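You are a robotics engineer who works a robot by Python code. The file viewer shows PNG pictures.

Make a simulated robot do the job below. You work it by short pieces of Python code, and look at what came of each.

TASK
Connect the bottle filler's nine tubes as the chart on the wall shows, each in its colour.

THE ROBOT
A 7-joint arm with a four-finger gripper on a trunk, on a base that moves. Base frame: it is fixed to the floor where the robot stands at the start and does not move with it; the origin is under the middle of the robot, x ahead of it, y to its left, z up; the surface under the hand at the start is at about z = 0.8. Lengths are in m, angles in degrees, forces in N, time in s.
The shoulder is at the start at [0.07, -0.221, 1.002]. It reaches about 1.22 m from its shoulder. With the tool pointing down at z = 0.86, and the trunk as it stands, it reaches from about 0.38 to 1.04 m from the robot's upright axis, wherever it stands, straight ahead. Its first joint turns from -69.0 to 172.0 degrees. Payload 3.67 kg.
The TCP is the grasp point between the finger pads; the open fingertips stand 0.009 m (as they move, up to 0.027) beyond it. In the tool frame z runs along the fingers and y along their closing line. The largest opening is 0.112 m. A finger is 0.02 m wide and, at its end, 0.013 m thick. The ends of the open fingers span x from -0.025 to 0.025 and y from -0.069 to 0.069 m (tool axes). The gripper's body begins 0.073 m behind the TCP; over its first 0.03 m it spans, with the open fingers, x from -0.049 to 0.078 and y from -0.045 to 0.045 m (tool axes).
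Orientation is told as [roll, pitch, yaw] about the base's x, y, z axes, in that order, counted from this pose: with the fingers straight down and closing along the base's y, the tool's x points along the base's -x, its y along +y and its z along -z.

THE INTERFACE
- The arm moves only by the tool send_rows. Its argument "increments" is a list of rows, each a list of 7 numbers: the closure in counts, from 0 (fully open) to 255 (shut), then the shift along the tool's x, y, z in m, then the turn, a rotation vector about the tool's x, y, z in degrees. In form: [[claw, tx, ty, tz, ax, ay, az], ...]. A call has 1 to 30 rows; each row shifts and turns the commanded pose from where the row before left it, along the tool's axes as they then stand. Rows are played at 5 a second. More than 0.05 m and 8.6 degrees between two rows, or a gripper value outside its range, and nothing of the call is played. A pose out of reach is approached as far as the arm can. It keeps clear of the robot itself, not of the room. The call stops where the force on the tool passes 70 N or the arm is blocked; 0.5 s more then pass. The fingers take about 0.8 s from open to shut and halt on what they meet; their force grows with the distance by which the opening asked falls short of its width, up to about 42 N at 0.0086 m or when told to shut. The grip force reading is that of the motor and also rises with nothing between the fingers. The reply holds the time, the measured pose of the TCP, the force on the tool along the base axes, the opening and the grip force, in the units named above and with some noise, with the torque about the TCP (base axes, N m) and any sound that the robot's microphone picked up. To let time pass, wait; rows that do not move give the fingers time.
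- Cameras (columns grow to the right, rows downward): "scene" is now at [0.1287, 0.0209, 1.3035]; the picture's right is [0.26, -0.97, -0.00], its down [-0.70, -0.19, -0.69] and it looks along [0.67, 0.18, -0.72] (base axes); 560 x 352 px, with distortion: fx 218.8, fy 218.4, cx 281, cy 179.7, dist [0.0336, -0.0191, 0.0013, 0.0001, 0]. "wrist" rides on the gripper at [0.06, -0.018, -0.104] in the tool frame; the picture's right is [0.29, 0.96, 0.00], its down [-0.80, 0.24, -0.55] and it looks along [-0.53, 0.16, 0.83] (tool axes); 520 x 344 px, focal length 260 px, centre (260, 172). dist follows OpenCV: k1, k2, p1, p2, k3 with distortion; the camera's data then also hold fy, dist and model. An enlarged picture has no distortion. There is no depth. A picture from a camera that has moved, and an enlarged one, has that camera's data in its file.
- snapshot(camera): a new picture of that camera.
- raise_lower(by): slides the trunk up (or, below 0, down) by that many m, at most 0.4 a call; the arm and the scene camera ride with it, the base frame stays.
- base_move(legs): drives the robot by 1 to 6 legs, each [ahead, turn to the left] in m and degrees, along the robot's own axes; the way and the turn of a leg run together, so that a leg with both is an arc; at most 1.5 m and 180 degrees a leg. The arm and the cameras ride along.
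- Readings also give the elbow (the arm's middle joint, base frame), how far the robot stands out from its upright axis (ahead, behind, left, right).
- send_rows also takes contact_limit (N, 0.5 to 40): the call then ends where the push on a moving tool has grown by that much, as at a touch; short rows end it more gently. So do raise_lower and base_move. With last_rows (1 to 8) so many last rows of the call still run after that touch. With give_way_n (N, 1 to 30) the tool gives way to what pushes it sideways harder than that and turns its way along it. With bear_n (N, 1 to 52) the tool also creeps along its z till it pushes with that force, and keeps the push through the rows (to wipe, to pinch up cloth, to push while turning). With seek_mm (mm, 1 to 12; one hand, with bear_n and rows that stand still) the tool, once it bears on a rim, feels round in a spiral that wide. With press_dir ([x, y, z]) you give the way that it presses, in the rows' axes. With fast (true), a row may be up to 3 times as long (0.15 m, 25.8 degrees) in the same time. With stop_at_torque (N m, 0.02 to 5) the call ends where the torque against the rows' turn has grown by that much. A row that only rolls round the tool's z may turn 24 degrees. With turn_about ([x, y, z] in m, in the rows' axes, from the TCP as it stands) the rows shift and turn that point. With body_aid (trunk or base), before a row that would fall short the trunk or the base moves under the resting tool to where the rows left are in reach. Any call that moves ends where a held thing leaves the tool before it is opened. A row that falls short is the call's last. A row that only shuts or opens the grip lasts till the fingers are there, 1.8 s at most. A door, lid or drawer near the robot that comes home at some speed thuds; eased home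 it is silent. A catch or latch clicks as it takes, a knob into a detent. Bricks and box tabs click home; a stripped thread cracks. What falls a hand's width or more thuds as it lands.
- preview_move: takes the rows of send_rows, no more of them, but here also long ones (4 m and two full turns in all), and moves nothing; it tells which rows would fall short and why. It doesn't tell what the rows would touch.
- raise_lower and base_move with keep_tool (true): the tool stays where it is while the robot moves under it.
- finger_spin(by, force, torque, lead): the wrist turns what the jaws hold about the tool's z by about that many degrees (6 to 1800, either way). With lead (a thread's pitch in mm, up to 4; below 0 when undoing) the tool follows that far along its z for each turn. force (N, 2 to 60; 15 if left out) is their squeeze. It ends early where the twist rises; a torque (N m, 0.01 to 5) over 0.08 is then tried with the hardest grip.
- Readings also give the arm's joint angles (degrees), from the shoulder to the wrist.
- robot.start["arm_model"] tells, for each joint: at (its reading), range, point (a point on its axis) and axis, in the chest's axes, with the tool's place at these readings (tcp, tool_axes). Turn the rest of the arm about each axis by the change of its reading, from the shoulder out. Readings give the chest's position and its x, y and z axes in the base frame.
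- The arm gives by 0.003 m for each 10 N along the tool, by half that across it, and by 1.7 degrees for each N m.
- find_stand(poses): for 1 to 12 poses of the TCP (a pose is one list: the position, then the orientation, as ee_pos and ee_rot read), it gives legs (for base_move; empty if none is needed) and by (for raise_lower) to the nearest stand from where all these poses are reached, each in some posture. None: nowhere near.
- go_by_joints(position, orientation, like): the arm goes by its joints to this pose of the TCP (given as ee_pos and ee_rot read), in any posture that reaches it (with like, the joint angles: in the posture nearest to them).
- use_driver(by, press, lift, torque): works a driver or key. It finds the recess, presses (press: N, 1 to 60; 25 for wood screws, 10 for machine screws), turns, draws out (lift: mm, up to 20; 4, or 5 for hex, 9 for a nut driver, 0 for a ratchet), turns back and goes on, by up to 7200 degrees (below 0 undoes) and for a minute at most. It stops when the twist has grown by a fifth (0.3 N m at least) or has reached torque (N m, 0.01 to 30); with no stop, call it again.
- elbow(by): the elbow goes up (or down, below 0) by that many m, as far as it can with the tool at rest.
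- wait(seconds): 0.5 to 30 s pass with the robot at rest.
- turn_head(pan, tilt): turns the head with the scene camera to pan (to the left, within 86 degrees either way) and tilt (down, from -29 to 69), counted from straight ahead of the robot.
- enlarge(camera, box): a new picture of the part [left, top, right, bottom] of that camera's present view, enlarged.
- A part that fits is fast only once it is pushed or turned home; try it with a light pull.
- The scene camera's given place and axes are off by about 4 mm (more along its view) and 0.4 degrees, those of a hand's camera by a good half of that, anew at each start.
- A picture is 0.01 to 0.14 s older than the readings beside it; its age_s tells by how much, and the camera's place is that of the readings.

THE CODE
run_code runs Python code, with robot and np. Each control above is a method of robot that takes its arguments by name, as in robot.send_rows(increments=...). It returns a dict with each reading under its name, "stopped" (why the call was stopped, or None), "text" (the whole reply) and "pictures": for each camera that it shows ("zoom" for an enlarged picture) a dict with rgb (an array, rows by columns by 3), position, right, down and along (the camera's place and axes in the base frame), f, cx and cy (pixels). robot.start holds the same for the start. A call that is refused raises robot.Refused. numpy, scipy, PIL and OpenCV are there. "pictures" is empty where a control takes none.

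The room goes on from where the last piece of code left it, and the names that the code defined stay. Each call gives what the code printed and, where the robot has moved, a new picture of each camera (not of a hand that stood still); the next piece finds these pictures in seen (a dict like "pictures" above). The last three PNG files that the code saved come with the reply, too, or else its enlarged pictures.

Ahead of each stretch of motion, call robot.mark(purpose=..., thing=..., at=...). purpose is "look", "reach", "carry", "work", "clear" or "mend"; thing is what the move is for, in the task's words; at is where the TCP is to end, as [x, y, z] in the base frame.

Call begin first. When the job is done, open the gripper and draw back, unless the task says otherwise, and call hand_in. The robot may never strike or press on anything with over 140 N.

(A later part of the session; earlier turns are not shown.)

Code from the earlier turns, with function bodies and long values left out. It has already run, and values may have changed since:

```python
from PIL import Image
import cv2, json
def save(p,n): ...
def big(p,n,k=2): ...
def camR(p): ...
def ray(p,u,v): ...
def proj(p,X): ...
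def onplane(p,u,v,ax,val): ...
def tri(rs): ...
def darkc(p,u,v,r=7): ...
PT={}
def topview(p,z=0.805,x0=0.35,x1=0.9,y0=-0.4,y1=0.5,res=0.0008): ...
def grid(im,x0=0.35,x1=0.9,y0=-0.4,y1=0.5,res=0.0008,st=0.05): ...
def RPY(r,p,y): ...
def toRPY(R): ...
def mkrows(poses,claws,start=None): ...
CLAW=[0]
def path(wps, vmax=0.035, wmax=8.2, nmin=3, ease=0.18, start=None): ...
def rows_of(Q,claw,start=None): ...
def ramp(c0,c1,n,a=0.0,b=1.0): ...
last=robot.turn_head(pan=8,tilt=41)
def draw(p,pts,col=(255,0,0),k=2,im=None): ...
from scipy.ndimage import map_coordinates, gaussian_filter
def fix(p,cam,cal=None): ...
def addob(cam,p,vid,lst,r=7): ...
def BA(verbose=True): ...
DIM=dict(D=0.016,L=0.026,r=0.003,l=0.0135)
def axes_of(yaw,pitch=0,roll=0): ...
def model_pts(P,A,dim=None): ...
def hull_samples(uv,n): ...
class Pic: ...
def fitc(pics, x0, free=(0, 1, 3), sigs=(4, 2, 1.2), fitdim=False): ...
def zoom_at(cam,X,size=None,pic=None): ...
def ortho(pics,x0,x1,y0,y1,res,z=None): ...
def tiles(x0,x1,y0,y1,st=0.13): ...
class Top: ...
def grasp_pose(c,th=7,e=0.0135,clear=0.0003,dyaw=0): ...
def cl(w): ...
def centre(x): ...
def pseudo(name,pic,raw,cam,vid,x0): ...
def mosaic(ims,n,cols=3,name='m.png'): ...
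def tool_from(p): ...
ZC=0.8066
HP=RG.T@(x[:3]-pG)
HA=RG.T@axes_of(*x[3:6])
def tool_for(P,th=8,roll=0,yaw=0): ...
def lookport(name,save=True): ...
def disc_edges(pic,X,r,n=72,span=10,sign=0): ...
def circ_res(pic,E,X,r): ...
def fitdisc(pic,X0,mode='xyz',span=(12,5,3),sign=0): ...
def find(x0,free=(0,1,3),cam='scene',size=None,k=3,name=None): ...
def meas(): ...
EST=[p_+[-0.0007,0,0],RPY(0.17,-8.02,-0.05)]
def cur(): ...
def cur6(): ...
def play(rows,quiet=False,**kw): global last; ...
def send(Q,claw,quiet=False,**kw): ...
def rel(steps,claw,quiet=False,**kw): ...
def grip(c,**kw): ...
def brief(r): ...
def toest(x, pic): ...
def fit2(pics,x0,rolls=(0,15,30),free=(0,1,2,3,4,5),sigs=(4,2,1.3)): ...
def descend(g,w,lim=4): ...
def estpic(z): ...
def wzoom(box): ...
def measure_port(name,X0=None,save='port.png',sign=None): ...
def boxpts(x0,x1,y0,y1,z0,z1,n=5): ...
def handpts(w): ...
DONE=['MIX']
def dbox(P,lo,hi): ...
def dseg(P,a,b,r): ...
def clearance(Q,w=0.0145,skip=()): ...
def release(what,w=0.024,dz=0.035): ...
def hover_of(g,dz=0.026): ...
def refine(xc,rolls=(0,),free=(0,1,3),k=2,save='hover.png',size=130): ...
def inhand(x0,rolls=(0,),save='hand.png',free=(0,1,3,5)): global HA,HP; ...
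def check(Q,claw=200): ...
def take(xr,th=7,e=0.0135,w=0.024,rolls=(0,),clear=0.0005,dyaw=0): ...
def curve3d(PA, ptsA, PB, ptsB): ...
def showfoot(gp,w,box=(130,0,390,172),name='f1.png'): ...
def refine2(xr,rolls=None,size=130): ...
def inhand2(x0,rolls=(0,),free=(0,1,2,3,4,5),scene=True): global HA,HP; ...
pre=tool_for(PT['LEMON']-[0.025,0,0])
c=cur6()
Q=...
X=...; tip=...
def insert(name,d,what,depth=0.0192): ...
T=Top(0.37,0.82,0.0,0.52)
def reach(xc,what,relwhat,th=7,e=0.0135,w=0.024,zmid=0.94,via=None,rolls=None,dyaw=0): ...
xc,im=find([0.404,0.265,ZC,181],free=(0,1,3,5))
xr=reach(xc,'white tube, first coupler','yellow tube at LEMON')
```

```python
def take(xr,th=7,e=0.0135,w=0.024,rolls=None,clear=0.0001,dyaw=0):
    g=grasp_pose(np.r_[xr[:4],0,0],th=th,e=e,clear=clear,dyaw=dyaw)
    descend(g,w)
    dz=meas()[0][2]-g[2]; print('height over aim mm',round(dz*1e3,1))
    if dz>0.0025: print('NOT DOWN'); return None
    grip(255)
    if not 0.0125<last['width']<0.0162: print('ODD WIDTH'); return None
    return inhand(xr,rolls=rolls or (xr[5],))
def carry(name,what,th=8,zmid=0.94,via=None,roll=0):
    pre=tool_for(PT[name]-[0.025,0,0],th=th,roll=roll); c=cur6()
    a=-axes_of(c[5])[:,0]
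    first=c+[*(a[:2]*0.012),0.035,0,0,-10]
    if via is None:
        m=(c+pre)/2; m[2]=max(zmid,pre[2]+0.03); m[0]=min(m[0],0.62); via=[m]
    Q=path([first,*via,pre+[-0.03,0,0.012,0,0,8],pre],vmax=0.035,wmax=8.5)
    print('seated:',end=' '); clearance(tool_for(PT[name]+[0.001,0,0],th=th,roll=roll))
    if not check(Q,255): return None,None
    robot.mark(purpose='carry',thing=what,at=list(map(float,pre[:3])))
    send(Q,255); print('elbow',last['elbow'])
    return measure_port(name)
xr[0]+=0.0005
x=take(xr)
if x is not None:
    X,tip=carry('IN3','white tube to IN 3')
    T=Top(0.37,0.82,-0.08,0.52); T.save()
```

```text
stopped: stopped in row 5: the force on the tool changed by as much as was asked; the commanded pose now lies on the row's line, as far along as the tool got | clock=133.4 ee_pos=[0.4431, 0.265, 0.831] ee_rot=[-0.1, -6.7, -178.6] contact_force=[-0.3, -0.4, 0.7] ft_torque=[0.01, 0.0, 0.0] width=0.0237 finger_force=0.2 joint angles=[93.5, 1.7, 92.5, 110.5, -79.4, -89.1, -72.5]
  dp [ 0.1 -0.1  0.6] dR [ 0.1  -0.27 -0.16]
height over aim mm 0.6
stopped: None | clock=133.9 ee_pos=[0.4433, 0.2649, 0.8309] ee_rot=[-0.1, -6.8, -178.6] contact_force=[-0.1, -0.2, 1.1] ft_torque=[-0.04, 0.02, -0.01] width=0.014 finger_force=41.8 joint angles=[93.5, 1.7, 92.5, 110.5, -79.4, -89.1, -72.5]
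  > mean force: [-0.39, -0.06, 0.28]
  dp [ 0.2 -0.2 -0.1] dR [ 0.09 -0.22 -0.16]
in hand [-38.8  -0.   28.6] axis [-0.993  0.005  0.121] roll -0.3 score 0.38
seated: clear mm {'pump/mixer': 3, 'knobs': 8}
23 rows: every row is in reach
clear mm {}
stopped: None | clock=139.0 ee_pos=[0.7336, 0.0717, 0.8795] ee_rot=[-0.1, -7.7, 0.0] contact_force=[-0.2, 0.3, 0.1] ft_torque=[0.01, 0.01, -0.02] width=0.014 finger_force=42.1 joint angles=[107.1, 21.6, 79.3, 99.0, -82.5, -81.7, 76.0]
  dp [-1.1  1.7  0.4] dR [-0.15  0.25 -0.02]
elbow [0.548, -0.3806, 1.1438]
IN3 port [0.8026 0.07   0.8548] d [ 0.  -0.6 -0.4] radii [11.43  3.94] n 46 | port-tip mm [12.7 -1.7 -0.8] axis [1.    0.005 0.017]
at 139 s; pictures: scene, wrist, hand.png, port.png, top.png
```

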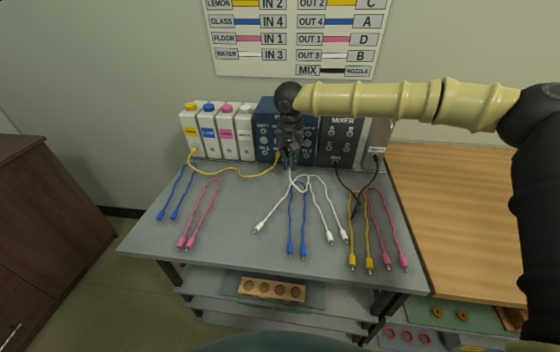

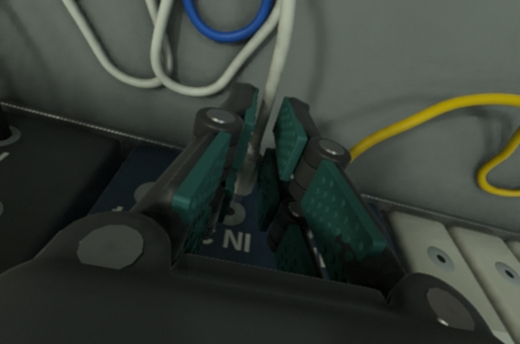

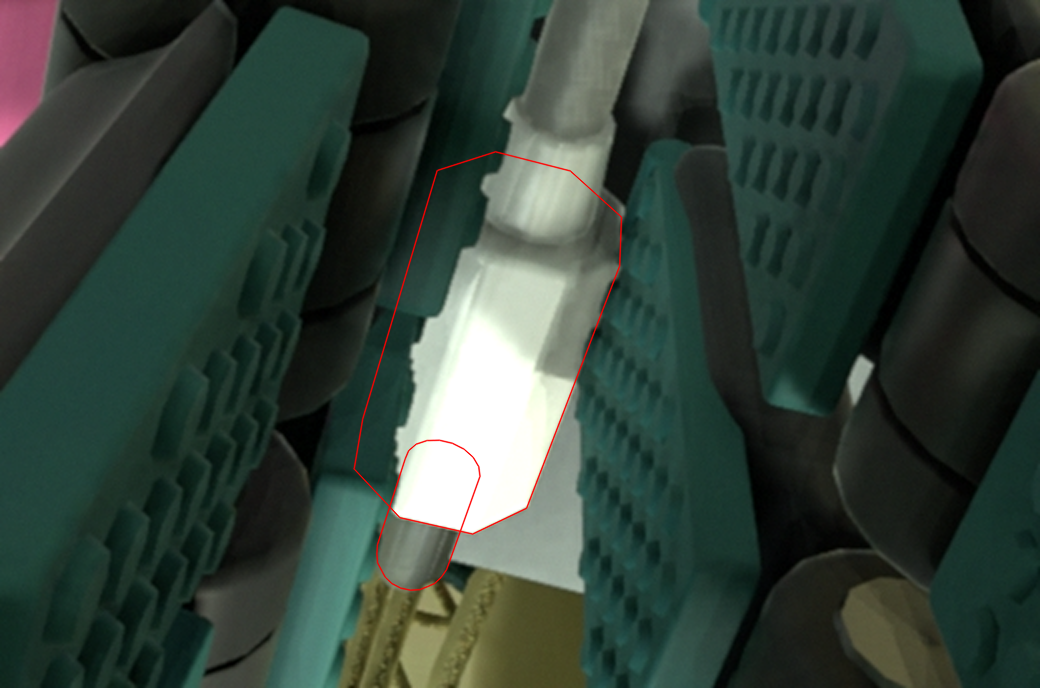

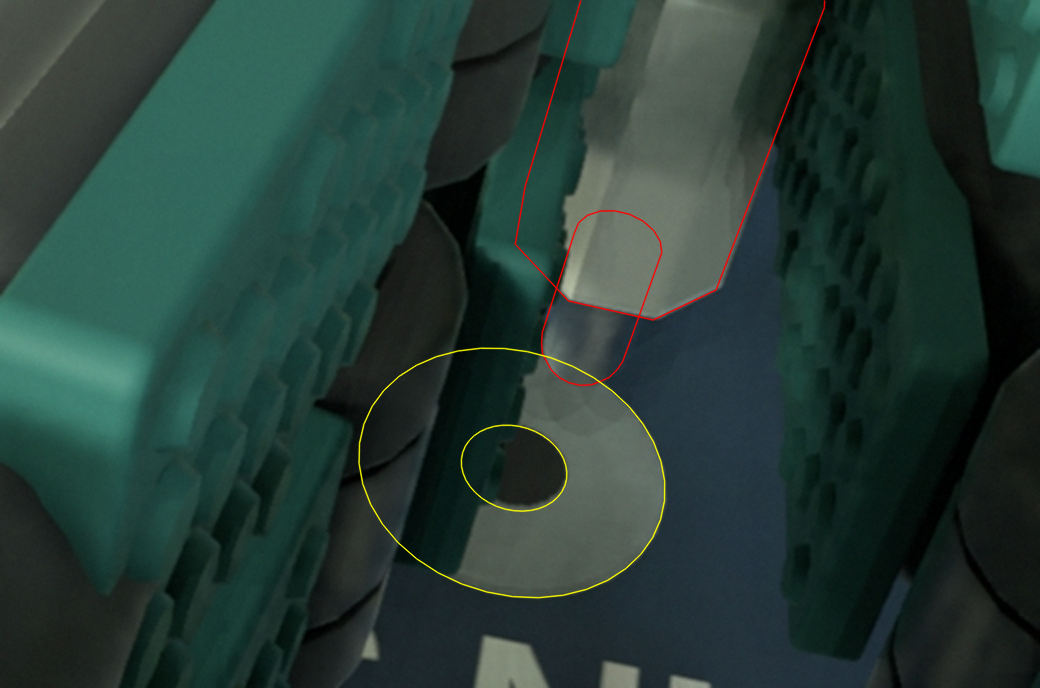

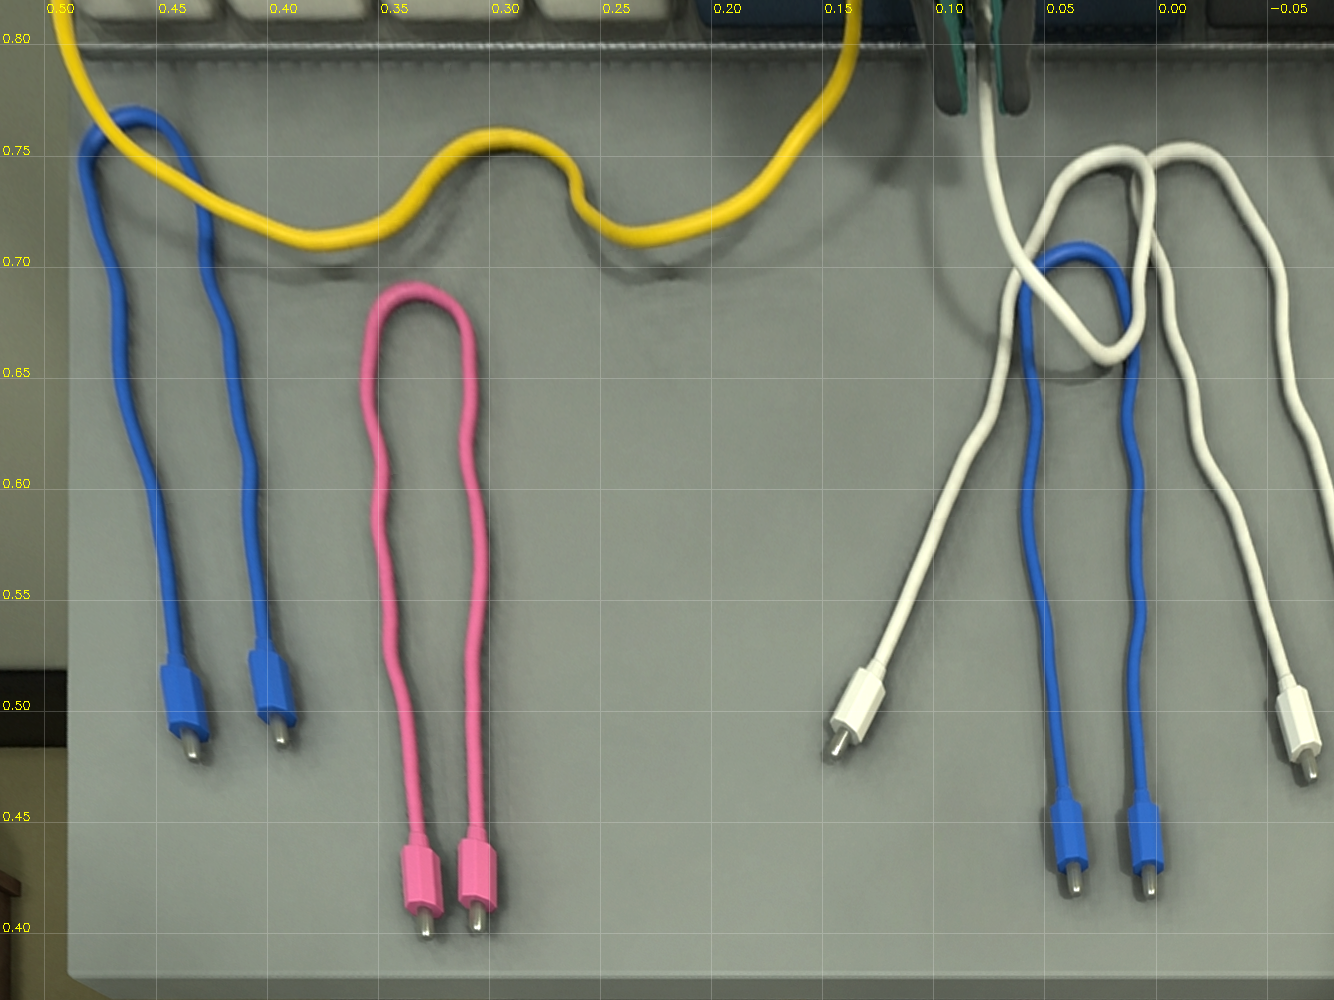

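```python
ok=insert('IN3',X-tip+[0,0,-0.0003],'white tube into IN 3')
T=Top(0.37,0.82,-0.08,0.35); T.save()
```

```text
stopped: None | clock=141.4 ee_pos=[0.7618, 0.0707, 0.8785] ee_rot=[-0.1, -7.1, 0.3] contact_force=[-14.6, 0.9, -1.2] ft_torque=[0.04, 0.37, 0.03] width=0.014 finger_force=41.8 joint angles=[106.3, 20.7, 79.1, 94.5, -81.8, -81.9, 72.0]
  > heard: snap
  dp [-4.5  0.6  1.5] dR [-0.1   0.83  0.3 ]
snap True push 14.6 went [27.3 -1.1  0.4]
stopped: None | clock=142.3 ee_pos=[0.7621, 0.0713, 0.8771] ee_rot=[0.0, -7.8, 0.3] contact_force=[4.3, 3.6, -0.2] ft_torque=[0.07, 0.0, 0.13] width=0.014 finger_force=41.4 joint angles=[106.6, 21.0, 78.9, 95.3, -82.5, -81.3, 72.6]
  > mean force: [4.61, 3.83, -0.94]
  dp [2.8 1.1 0. ] dR [0.06 0.08 0.37]
after pull: went [27.8 -0.6 -1.1] expected 26.2
at 142 s; pictures: scene, wrist, top.png
```

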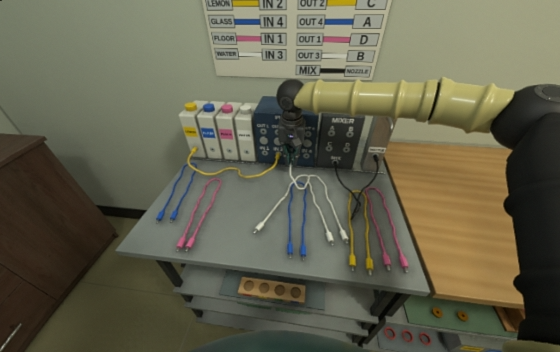

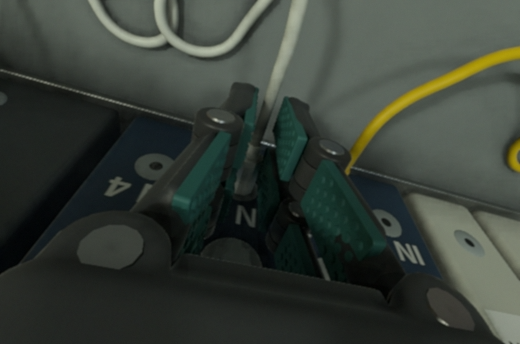

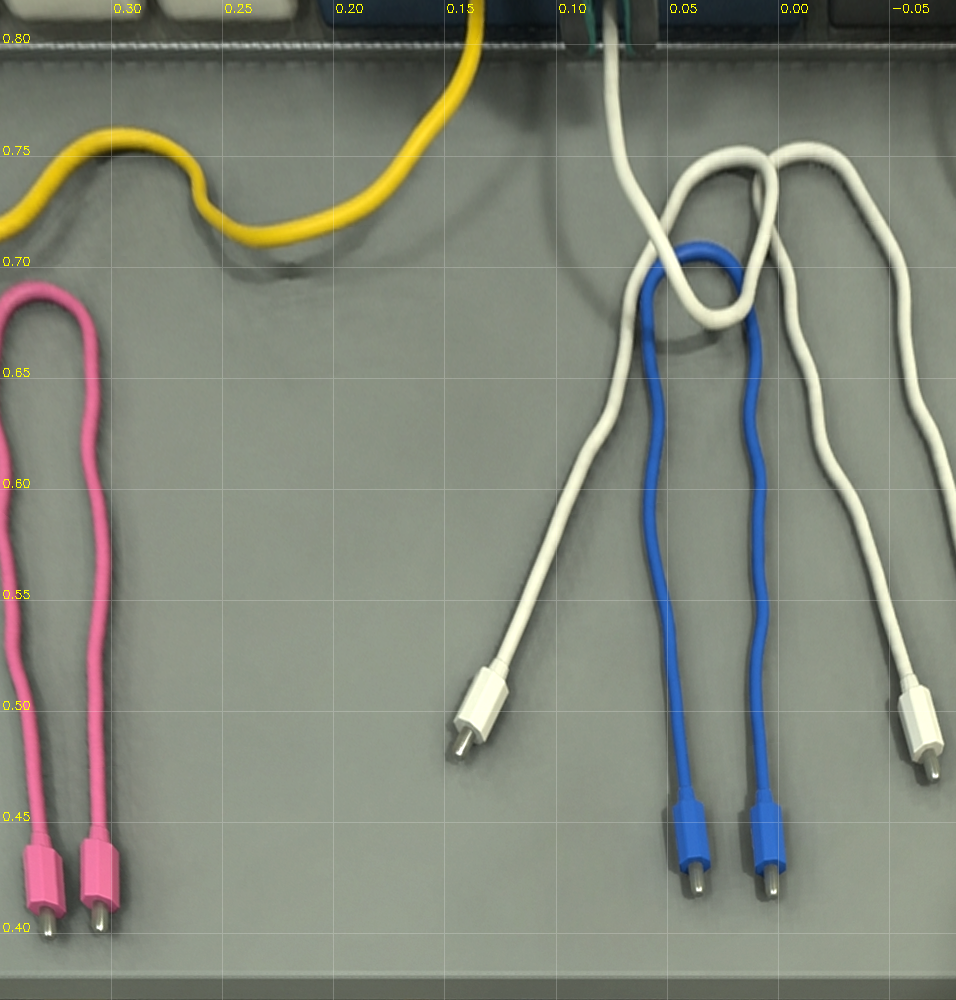

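```python
xc,im=find([0.488,0.139,ZC,153],free=(0,1,3,5)); Image.fromarray(im).save('f1.png')
xr=reach(xc,'white tube, second coupler','white tube at IN 3')
```

```text
[  0.4893   0.1382   0.8066 153.5234   0.       5.5027] 0.55
20 rows: every row is in reach
clear mm {}
stopped: None | clock=147.8 ee_pos=[0.5268, 0.1185, 0.8544] ee_rot=[0.1, -6.9, 153.3] contact_force=[0.9, 0.3, -0.6] ft_torque=[-0.03, 0.01, 0.0] width=0.0236 finger_force=0.2 joint angles=[96.7, 21.0, 92.1, 116.9, -76.6, -87.5, -57.3]
  dp [ 0.6 -0.4 -0.9] dR [-0.12 -0.07 -0.22]
wrist fit [  0.4863   0.1401   0.8066 156.0161   0.      13.5274] 0.44 d mm [-3.1  1.9  0. ] dyaw 2.5
at 148 s; pictures: scene, wrist, f1.png, hover.png
```

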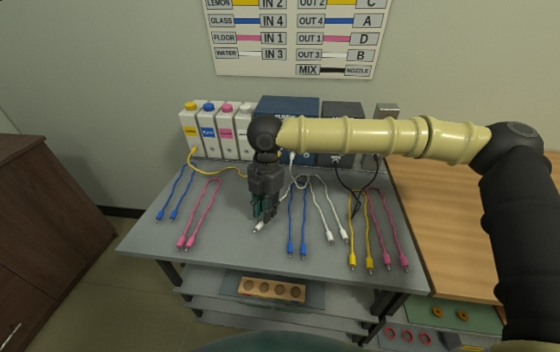

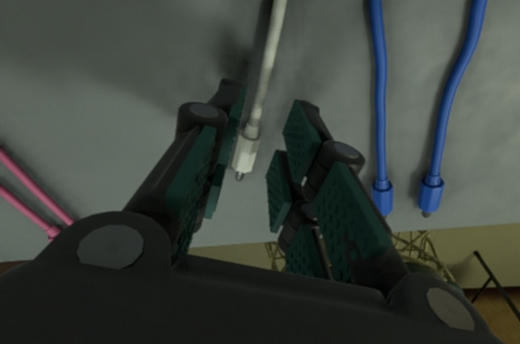

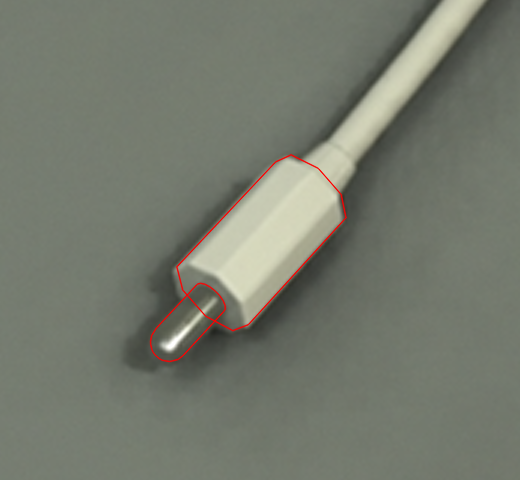

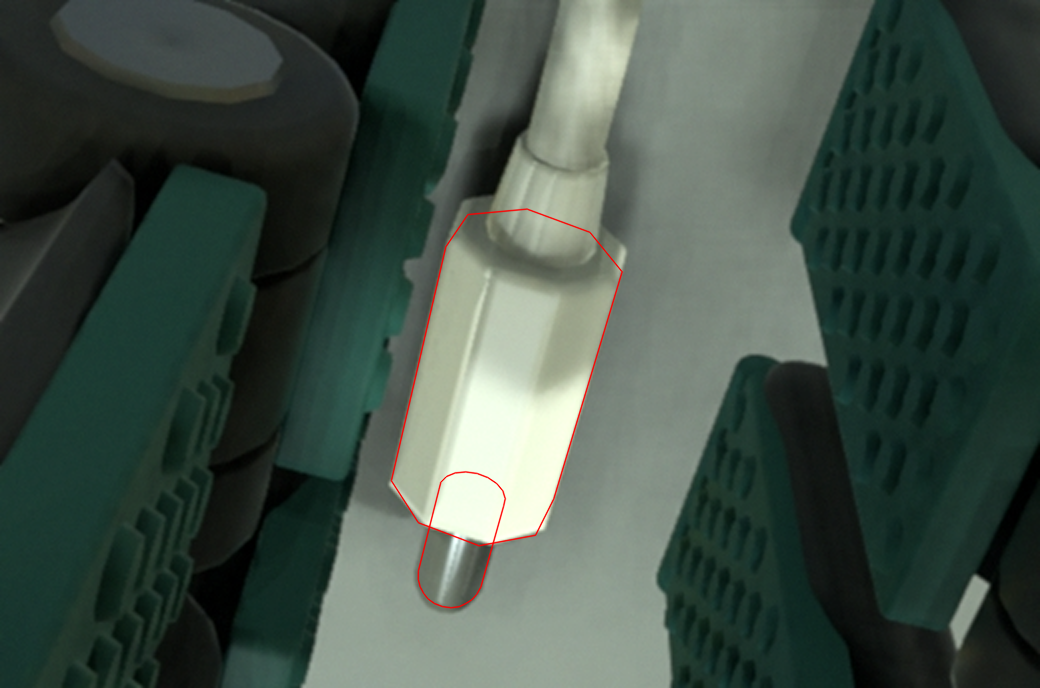

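```python
x2=refine2(xr,rolls=(5,15))
def take2(x2,th=7,e=0.0135,w=0.024,clear=0.0002,dyaw=0):
    g=grasp_pose(np.r_[x2[:4],0,0],th=th,e=e,clear=clear,dyaw=dyaw)
    descend(g,w)
    dz=meas()[0][2]-g[2]; print('height over aim mm',round(dz*1e3,1))
    if dz>0.0025: print('NOT DOWN'); return None
    grip(255)
    if not 0.0125<last['width']<0.0162: print('ODD WIDTH'); return None
    return inhand2(x2,rolls=(x2[5],))
if abs(x2[4])<6:
    x=take2(x2,th=7+max(0,min(x2[4],4))*0.5)
```

```text
two-camera fit [  0.4859   0.1402   0.8065 155.5311   3.8495  12.3631] 0.89
stopped: stopped in row 5: the force on the tool changed by as much as was asked; the commanded pose now lies on the row's line, as far along as the tool got | clock=149.8 ee_pos=[0.5242, 0.123, 0.8302] ee_rot=[0.1, -8.6, 155.3] contact_force=[0.2, 0.7, 0.7] ft_torque=[0.01, 0.0, 0.03] width=0.0236 finger_force=0.1 joint angles=[93.9, 20.9, 91.2, 116.7, -78.0, -86.4, -59.6]
  dp [ 0.1 -0.1  0.7] dR [-0.25 -0.2  -0.14]
height over aim mm 0.7
stopped: None | clock=150.4 ee_pos=[0.5244, 0.1228, 0.8301] ee_rot=[0.1, -8.6, 155.3] contact_force=[-0.3, 0.3, 0.2] ft_torque=[0.01, -0.02, -0.03] width=0.0138 finger_force=41.7 joint angles=[93.9, 20.9, 91.2, 116.7, -78.0, -86.4, -59.7]
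  > mean force: [-0.11, -0.3, 0.31]
  dp [ 0.2 -0.2 -0.1] dR [-0.24 -0.19 -0.13]
in hand [-39.    0.4  31.4] axis [-0.997  0.002  0.08 ] pitch 4.3 roll 26.4 z 0.8062 score 0.75
at 150 s; pictures: scene, wrist, hover.png, hand.png
```

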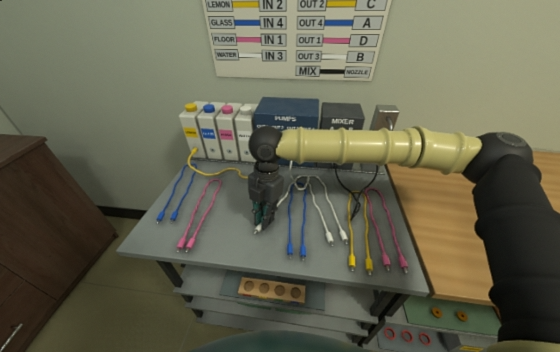

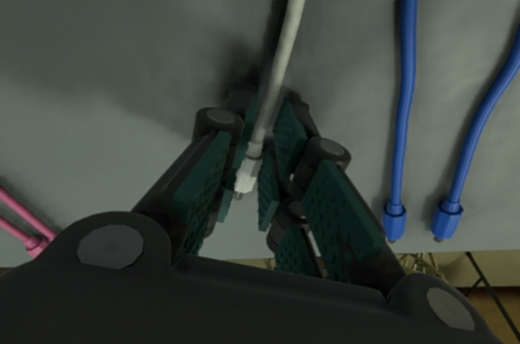

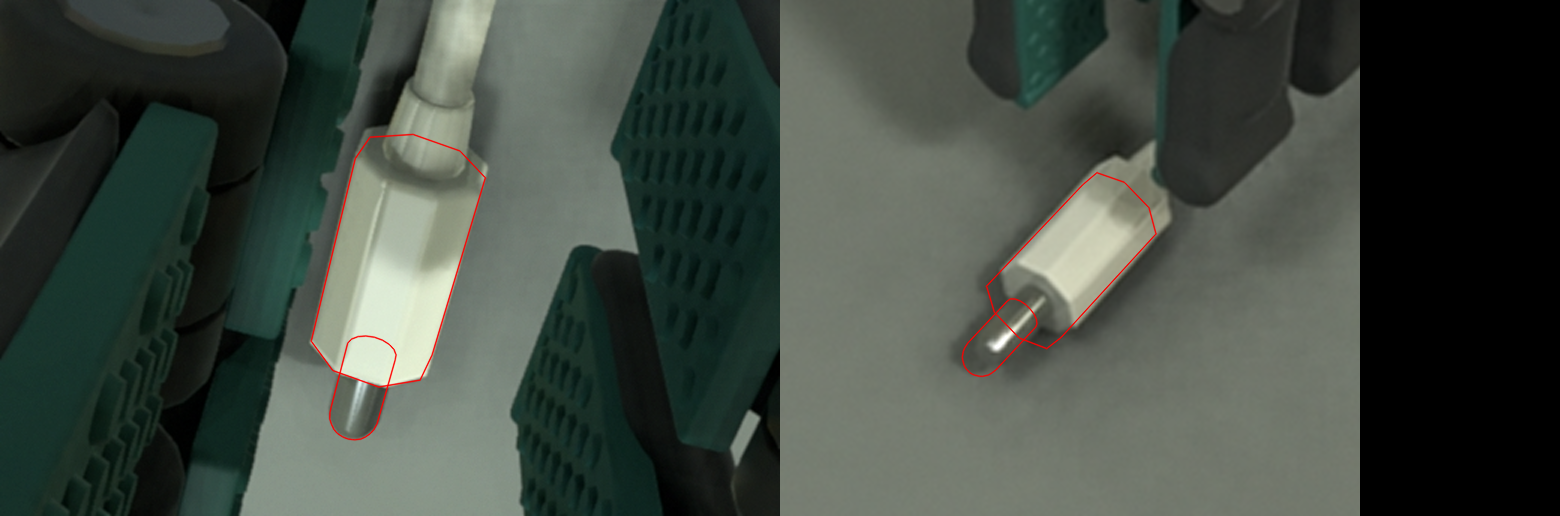

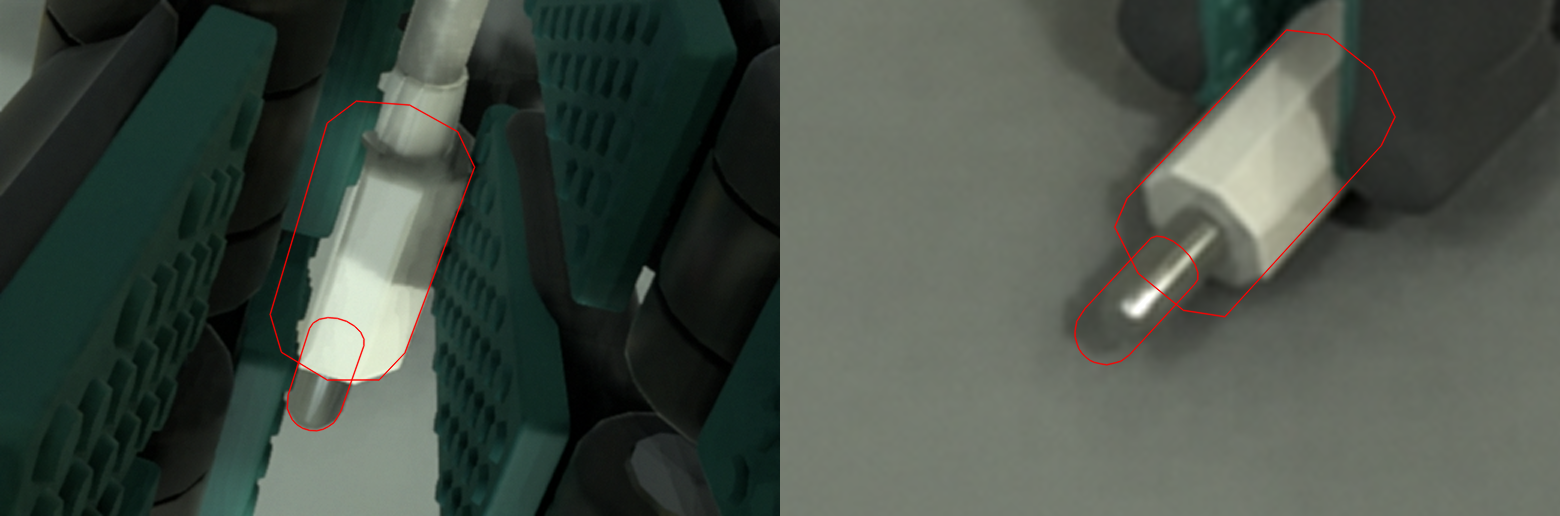

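```python
def fit3d(PW,PS,x0,rolls,dzs=np.arange(-0.001,0.0061,0.001),pitches=(-4,0,4,8)):
    cands=[]
    for r in rolls:
        for pt in pitches:
            y=np.array(x0,float); y[4]=pt; y[5]=r; d=y[:3]-PW.o; y[:3]=PW.o+d*(ZC+0.001-PW.o[2])/d[2]
            y,_=fitc([PW],y,free=(0,1,3),sigs=(4,1.6))
            for dz in dzs:
                d=y[:3]-PW.o; q=y.copy(); q[:3]=PW.o+d*(ZC+dz-PW.o[2])/d[2]; A=axes_of(*q[3:6])
                cands.append((PW.score(q[:3],A,1.6)+PS.score(q[:3],A,1.6),q))
    cands.sort(key=lambda c:-c[0]); out=[fitc([PW,PS],q,free=(0,1,2,3,4,5),sigs=(1.6,1.2)) for _,q in cands[:4]]
    return max(out,key=lambda o:o[1])
def show2(PW,PS,x,name,k=5):
    it=[(x[:3],axes_of(*x[3:6]))]; u,v=(PS.proj(x[:3])[0]*k).astype(int)
    a=PW.show(it,1.5,im=cv2.resize(np.clip(PW.rgb*1.15,0,255).astype(np.uint8),None,fx=1.5,fy=1.5,interpolation=cv2.INTER_CUBIC)); b=np.pad(PS.show(it,k),((300,300),(400,400),(0,0)))[v+42:v+558,u+10:u+790]
    mosaic([a,b],0,2,name)
def inhand2(x0,rolls=(0,)):
    global HP,HA
    z=wzoom([195,130,305,215]); P_=Pic(z,'w'); p,R=cur(); x0=np.array(x0,float).copy()
    d=R.T@(x0[:3]-p); d[1]=-0.0001; x0[:3]=p+R@d; x0[3]=np.degrees(np.arctan2(-R[1,0],-R[0,0]))
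    m=np.ones(z['rgb'].shape[:2]); a=P_.proj(np.array([p+R@[xx,-0.0045,0.022] for xx in (0.02,-0.07)]))
    poly=np.array([a[0],a[1],[0,a[1][1]],[0,a[0][1]]]).astype(np.int32); cv2.fillPoly(m,[poly],0); P_.mask=m
    PS=Pic(zoom_at('scene',centre(x0)),'s'); ms=np.ones(PS.rgb.shape[:2])
    for sy in (-1,1):
        B=boxpts(-.027,.027,sy*0.006,sy*0.022,-0.03,0.029,2)@R.T+p
        if (R[:,1]*sy)@(PS.o-p)>0: cv2.fillPoly(ms,[cv2.convexHull(PS.proj(B).astype(np.int32))],0)
    PS.mask=ms
    x,sc=fit3d(P_,PS,x0,rolls)
    HP=R.T@(x[:3]-p); HA=R.T@axes_of(*x[3:6])
    print('in hand',(HP*1e3).round(1),'axis',HA[:,0].round(3),'pitch',round(x[4],1),'roll',round(x[5],1),'z',round(x[2],4),'score',round(sc,2))
    show2(P_,PS,x,'hand.png'); return x
def refine2(xr,rolls=None,size=130):
    w=estpic(robot.snapshot(camera='wrist')['pictures']['wrist'])
    u,v=proj(fix(w,'w'),centre(xr))[0]; l=np.clip(u-size/2,0,520-size); t=np.clip(v-size/3,0,344-size*0.66)
    PW=Pic(wzoom([l,t,l+size,t+size*0.66]),'w'); PS=Pic(zoom_at('scene',centre(xr)),'s')
    x,sc=fit3d(PW,PS,xr,rolls or (xr[5],)); print('two-camera fit',x,round(sc,2)); show2(PW,PS,x,'hover.png',4); return x
x=inhand2(x,rolls=(0,12))
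```

```text
in hand [-38.9   0.4  31.3] axis [-0.996 -0.004  0.087] pitch 3.9 roll 2.6 z 0.8062 score 0.76
at 150 s; pictures: hand.png
```

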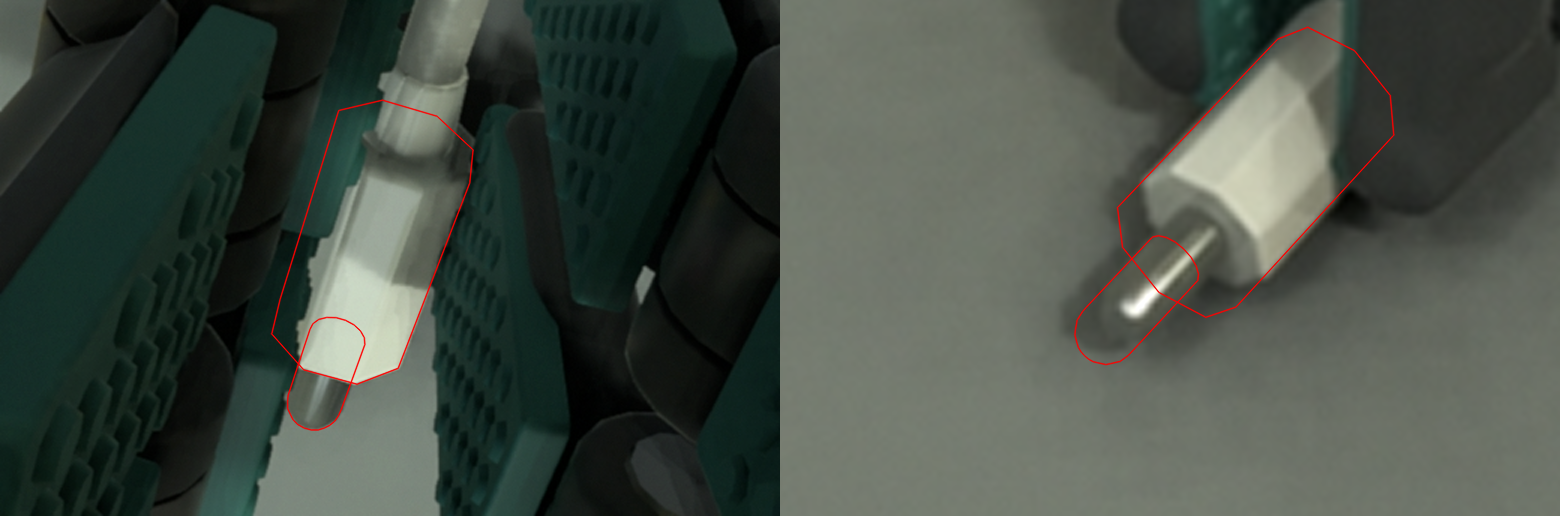

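```python
COL=['white']
def member(rgb,col):
    r,g,b=[rgb[...,i].astype(np.float32) for i in range(3)]; s=(r+g+b)/3+15
    if col=='white': return np.sqrt(np.minimum(np.minimum(r,g),b)/100.)*3.0+np.minimum(r,g)/100.
    if col=='yellow': return np.clip((np.minimum(r,g)-b)/s,0,0.6)*2
    if col=='blue': return np.clip((b-np.maximum(r,g*0.9))/s,0,0.5)*2.4
    if col=='pink': return np.clip((r-g)/s,0,0.35)*3.4
def sgrad(s,sig):
    key=(sig,COL[0])
    if key not in s.G:
        im=cv2.GaussianBlur(member(cv2.GaussianBlur(s.rgb,(0,0),0.6),COL[0]),(0,0),sig); s.G[key]=(np.gradient(im,axis=1),np.gradient(im,axis=0))
    return s.G[key]
def score(s,P,A,sig,dim=None):
    b,pn=model_pts(P,A,dim); ub,up=s.proj(b),s.proj(pn)
    pb,nb,hb=hull_samples(ub,160); pp,npn,hp=hull_samples(up,80)
    if COL[0] is None: return s.edge(pb,nb,sig).mean()+0.45*s.edge(pp,npn,sig).mean()
    nb=nb*np.sign(((pb-ub.mean(0))*nb).sum(1))[:,None]
    gx,gy=sgrad(s,sig); co=[pb[:,1],pb[:,0]]
    v=-(map_coordinates(gx,co,order=1)*nb[:,0]+map_coordinates(gy,co,order=1)*nb[:,1])*sig
    if s.mask is not None: v=v*map_coordinates(s.mask,co,order=0)
    v=np.sign(v)*(np.sqrt(np.abs(v)+0.01)-0.1)
    return v.mean()+(0.35 if np.linalg.norm(P-s.o)<0.3 else 0.1)*s.edge(pp,npn,sig).mean()
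Pic.score=score
DIM.update(L=0.0266)
x=inhand2(x,rolls=(0,12))
```

```text
in hand [-39.2   0.5  31.6] axis [-0.996  0.     0.09 ] pitch 3.7 roll 1.1 z 0.8059 score 0.63
at 150 s; pictures: hand.png
```

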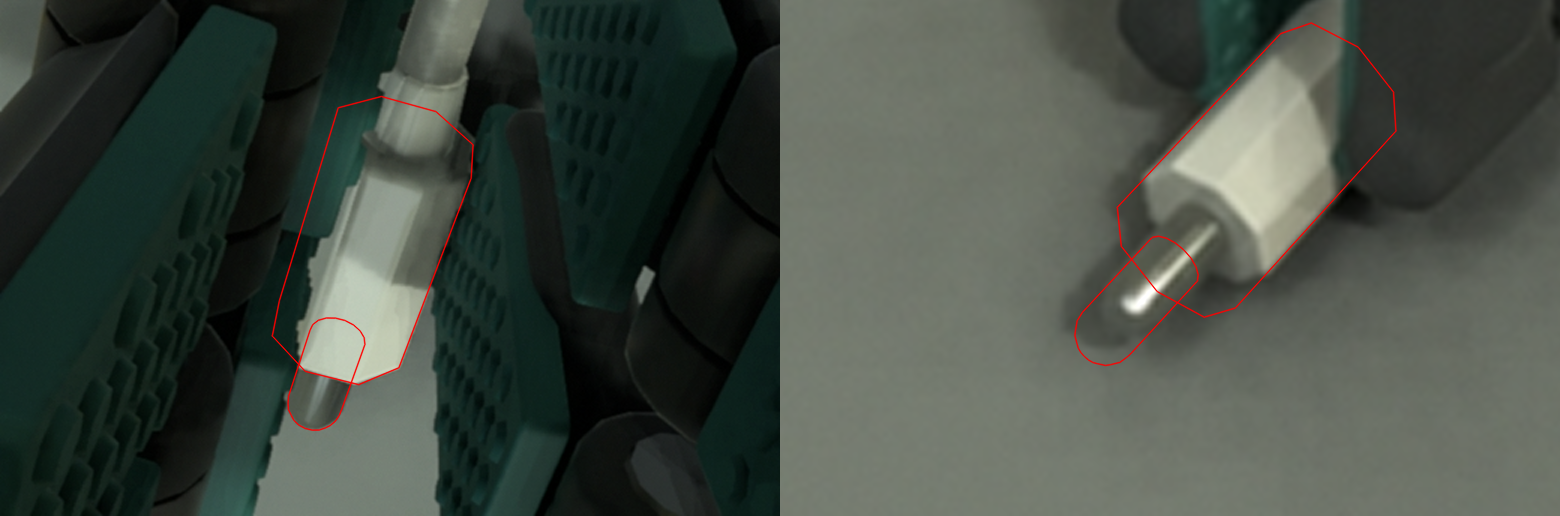

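```python
z=wzoom([195,130,305,215]); PW=Pic(z,'w'); PS=Pic(zoom_at('scene',centre(x)),'s')
xs,sc=fitc([PS],[x[0]+0.004,x[1]-0.002,ZC,155,0,5],free=(0,1,3,5),sigs=(3,1.5)); print(xs,sc)
d1=(x[:3]-PW.o)/np.linalg.norm(x[:3]-PW.o); d2=(xs[:3]-PS.o)/np.linalg.norm(xs[:3]-PS.o)
Xf,e=tri([(PW.o,d1),(PS.o,d2)]); print(Xf,e, EST[1].T@(Xf-EST[0]), cur6(), meas()[0])
for dz in (0,1,2,3,4):
    q=x.copy(); q[:3]=PW.o+d1*(ZC+dz*1e-3-PW.o[2])/d1[2]; A=axes_of(*q[3:6]); print(dz,q[:3],round(PW.score(q[:3],A,1.5),3),round(PS.score(q[:3],A,1.5),3))
show2(PW,PS,np.r_[Xf,x[3:]],'hand.png')
```

```text
[  0.4881   0.1381   0.8066 154.0504   0.       4.1527] 0.4759334525826386
[0.4872 0.1386 0.8082] [np.float64(0.0008289732665304138), np.float64(0.0008289732665302219)] [-0.0368  0.0009  0.029 ] [  0.5247   0.1225   0.8312   0.0358  -8.8552 155.4922] [0.5248 0.1224 0.8311]
0 [0.4854 0.1399 0.8066] 0.415 0.349
1 [0.4864 0.1396 0.8076] 0.409 0.304
2 [0.4874 0.1393 0.8086] 0.391 0.222
3 [0.4884 0.1391 0.8096] 0.36 0.126
4 [0.4893 0.1388 0.8106] 0.324 0.101
at 150 s; pictures: hand.png
```

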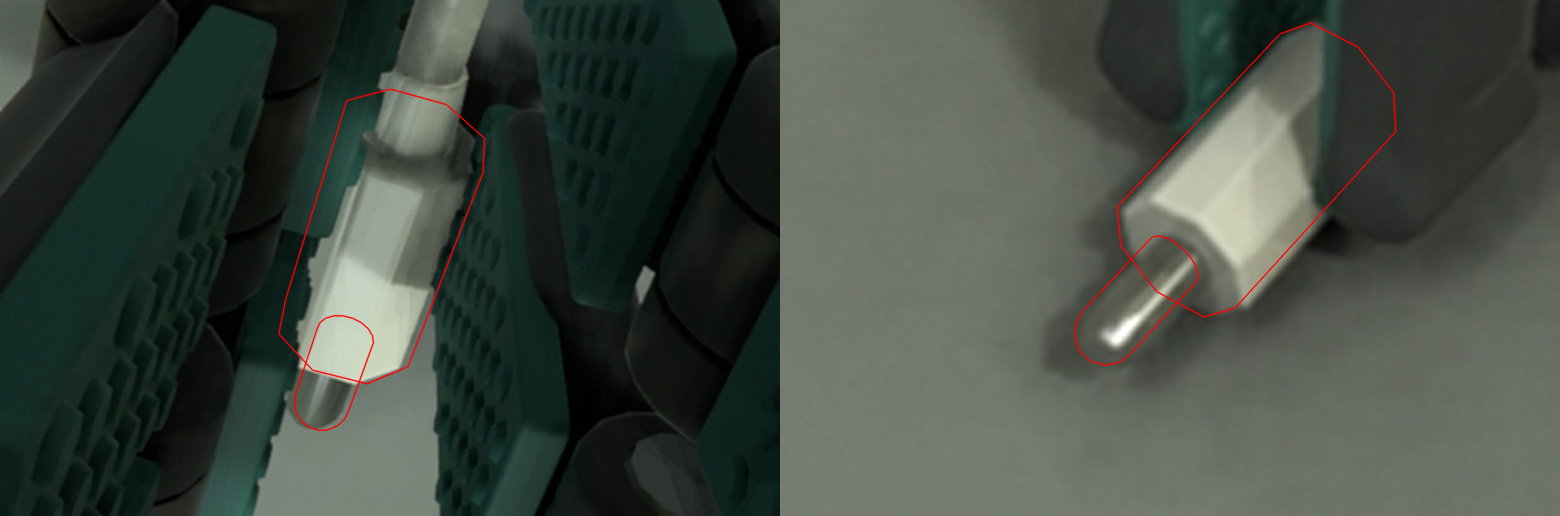

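```python
q=PW.o+d1*(0.8083-PW.o[2])/d1[2]; HP=EST[1].T@(q-EST[0]); print(HP)
X,tip=carry('WATER','white tube to WATER',th=8.3)
T=Top(0.37,0.82,-0.08,0.52); T.save()
```

```text
[-0.0372  0.0001  0.029 ]
seated: clear mm {'bottles': 2, 'pump/mixer': 18}
20 rows: every row is in reach
clear mm {}
stopped: None | clock=155.0 ee_pos=[0.737, 0.2445, 0.8777] ee_rot=[-0.2, -8.4, 0.2] contact_force=[0.8, 0.0, -0.8] ft_torque=[-0.02, -0.02, 0.0] width=0.0138 finger_force=41.9 joint angles=[108.1, 3.0, 77.5, 84.1, -79.1, -79.4, 78.9]
  dp [-0.3 -0.5 -0.4] dR [-0.19 -0.17  0.17]
elbow [0.5701, -0.2166, 1.1604]
WATER port [0.8028 0.2443 0.8548] d [ 0.  -0.2 -0.3] radii [11.42  3.92] n 52 | port-tip mm [12.2  0.1 -0.8] axis [0.998 0.001 0.056]
at 155 s; pictures: scene, wrist, port.png, top.png
```

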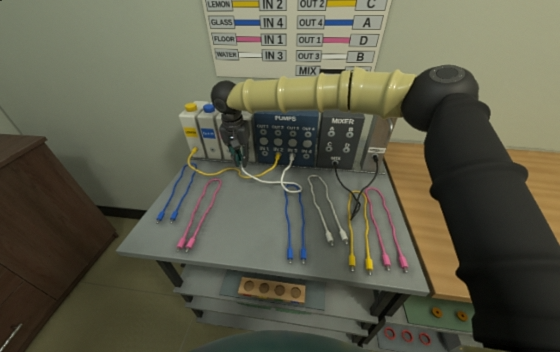

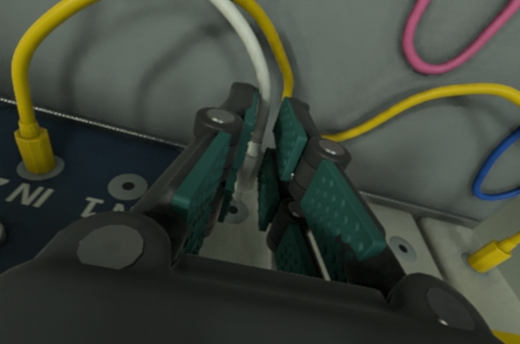

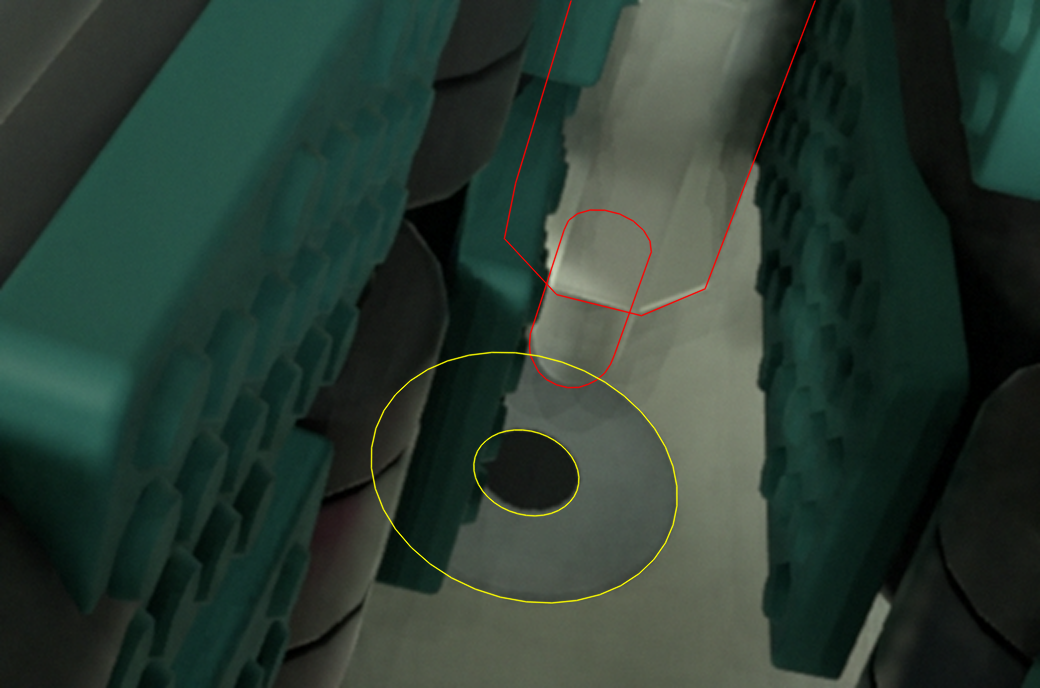

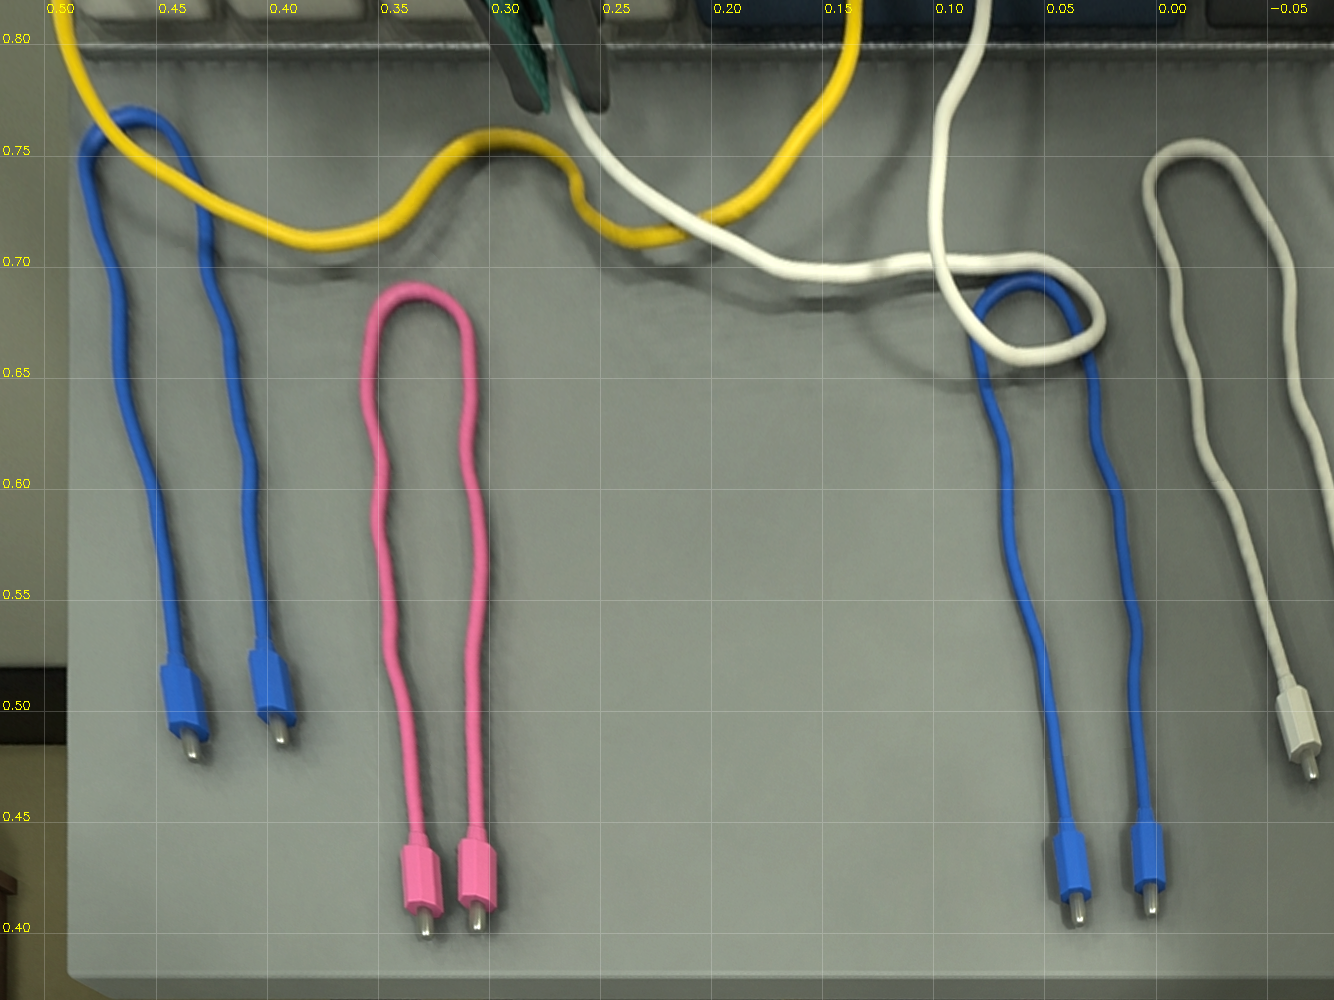

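```python
ok=insert('WATER',X-tip+[0,0,-0.0003],'white tube into WATER')
COL[0]='pink'
p1,im1=find([0.410,0.328,ZC,186],free=(0,1,3,5)); p2,im2=find([0.413,0.305,ZC,180],free=(0,1,3,5)); mosaic([im1,im2],0,2)
T=Top(0.37,0.60,0.2,0.5); T.foot(grasp_pose(p1),0.018); T.save()
```

```text
stopped: None | clock=157.5 ee_pos=[0.7614, 0.2444, 0.8761] ee_rot=[-0.2, -7.8, 0.2] contact_force=[-14.4, -2.8, -0.6] ft_torque=[-0.04, 0.43, -0.04] width=0.0138 finger_force=42.0 joint angles=[107.1, 2.0, 77.5, 79.3, -78.4, -80.1, 75.1]
  > heard: snap
  dp [-5.9  0.2 -0.4] dR [-0.13  0.57  0.13]
snap True push 14.4 went [25.4  0.2 -1.5]
stopped: None | clock=158.4 ee_pos=[0.7629, 0.2448, 0.8762] ee_rot=[0.0, -8.6, 0.2] contact_force=[5.3, 2.3, 0.6] ft_torque=[0.04, -0.04, 0.12] width=0.0138 finger_force=41.8 joint angles=[106.8, 2.4, 78.0, 80.3, -79.9, -80.0, 75.9]
  > mean force: [5.26, 2.34, 0.41]
  dp [ 2.   0.6 -0.4] dR [ 0.06 -0.26  0.2 ]
after pull: went [26.6  0.6 -1.5] expected 25.7
 [  0.4083   0.3272   0.8066 184.189    0.      38.3935] 0.46
 [  0.4111   0.3036   0.8066 179.7916   0.      -6.7286] 0.44
at 158 s; pictures: scene, wrist, m.png, top.png
```

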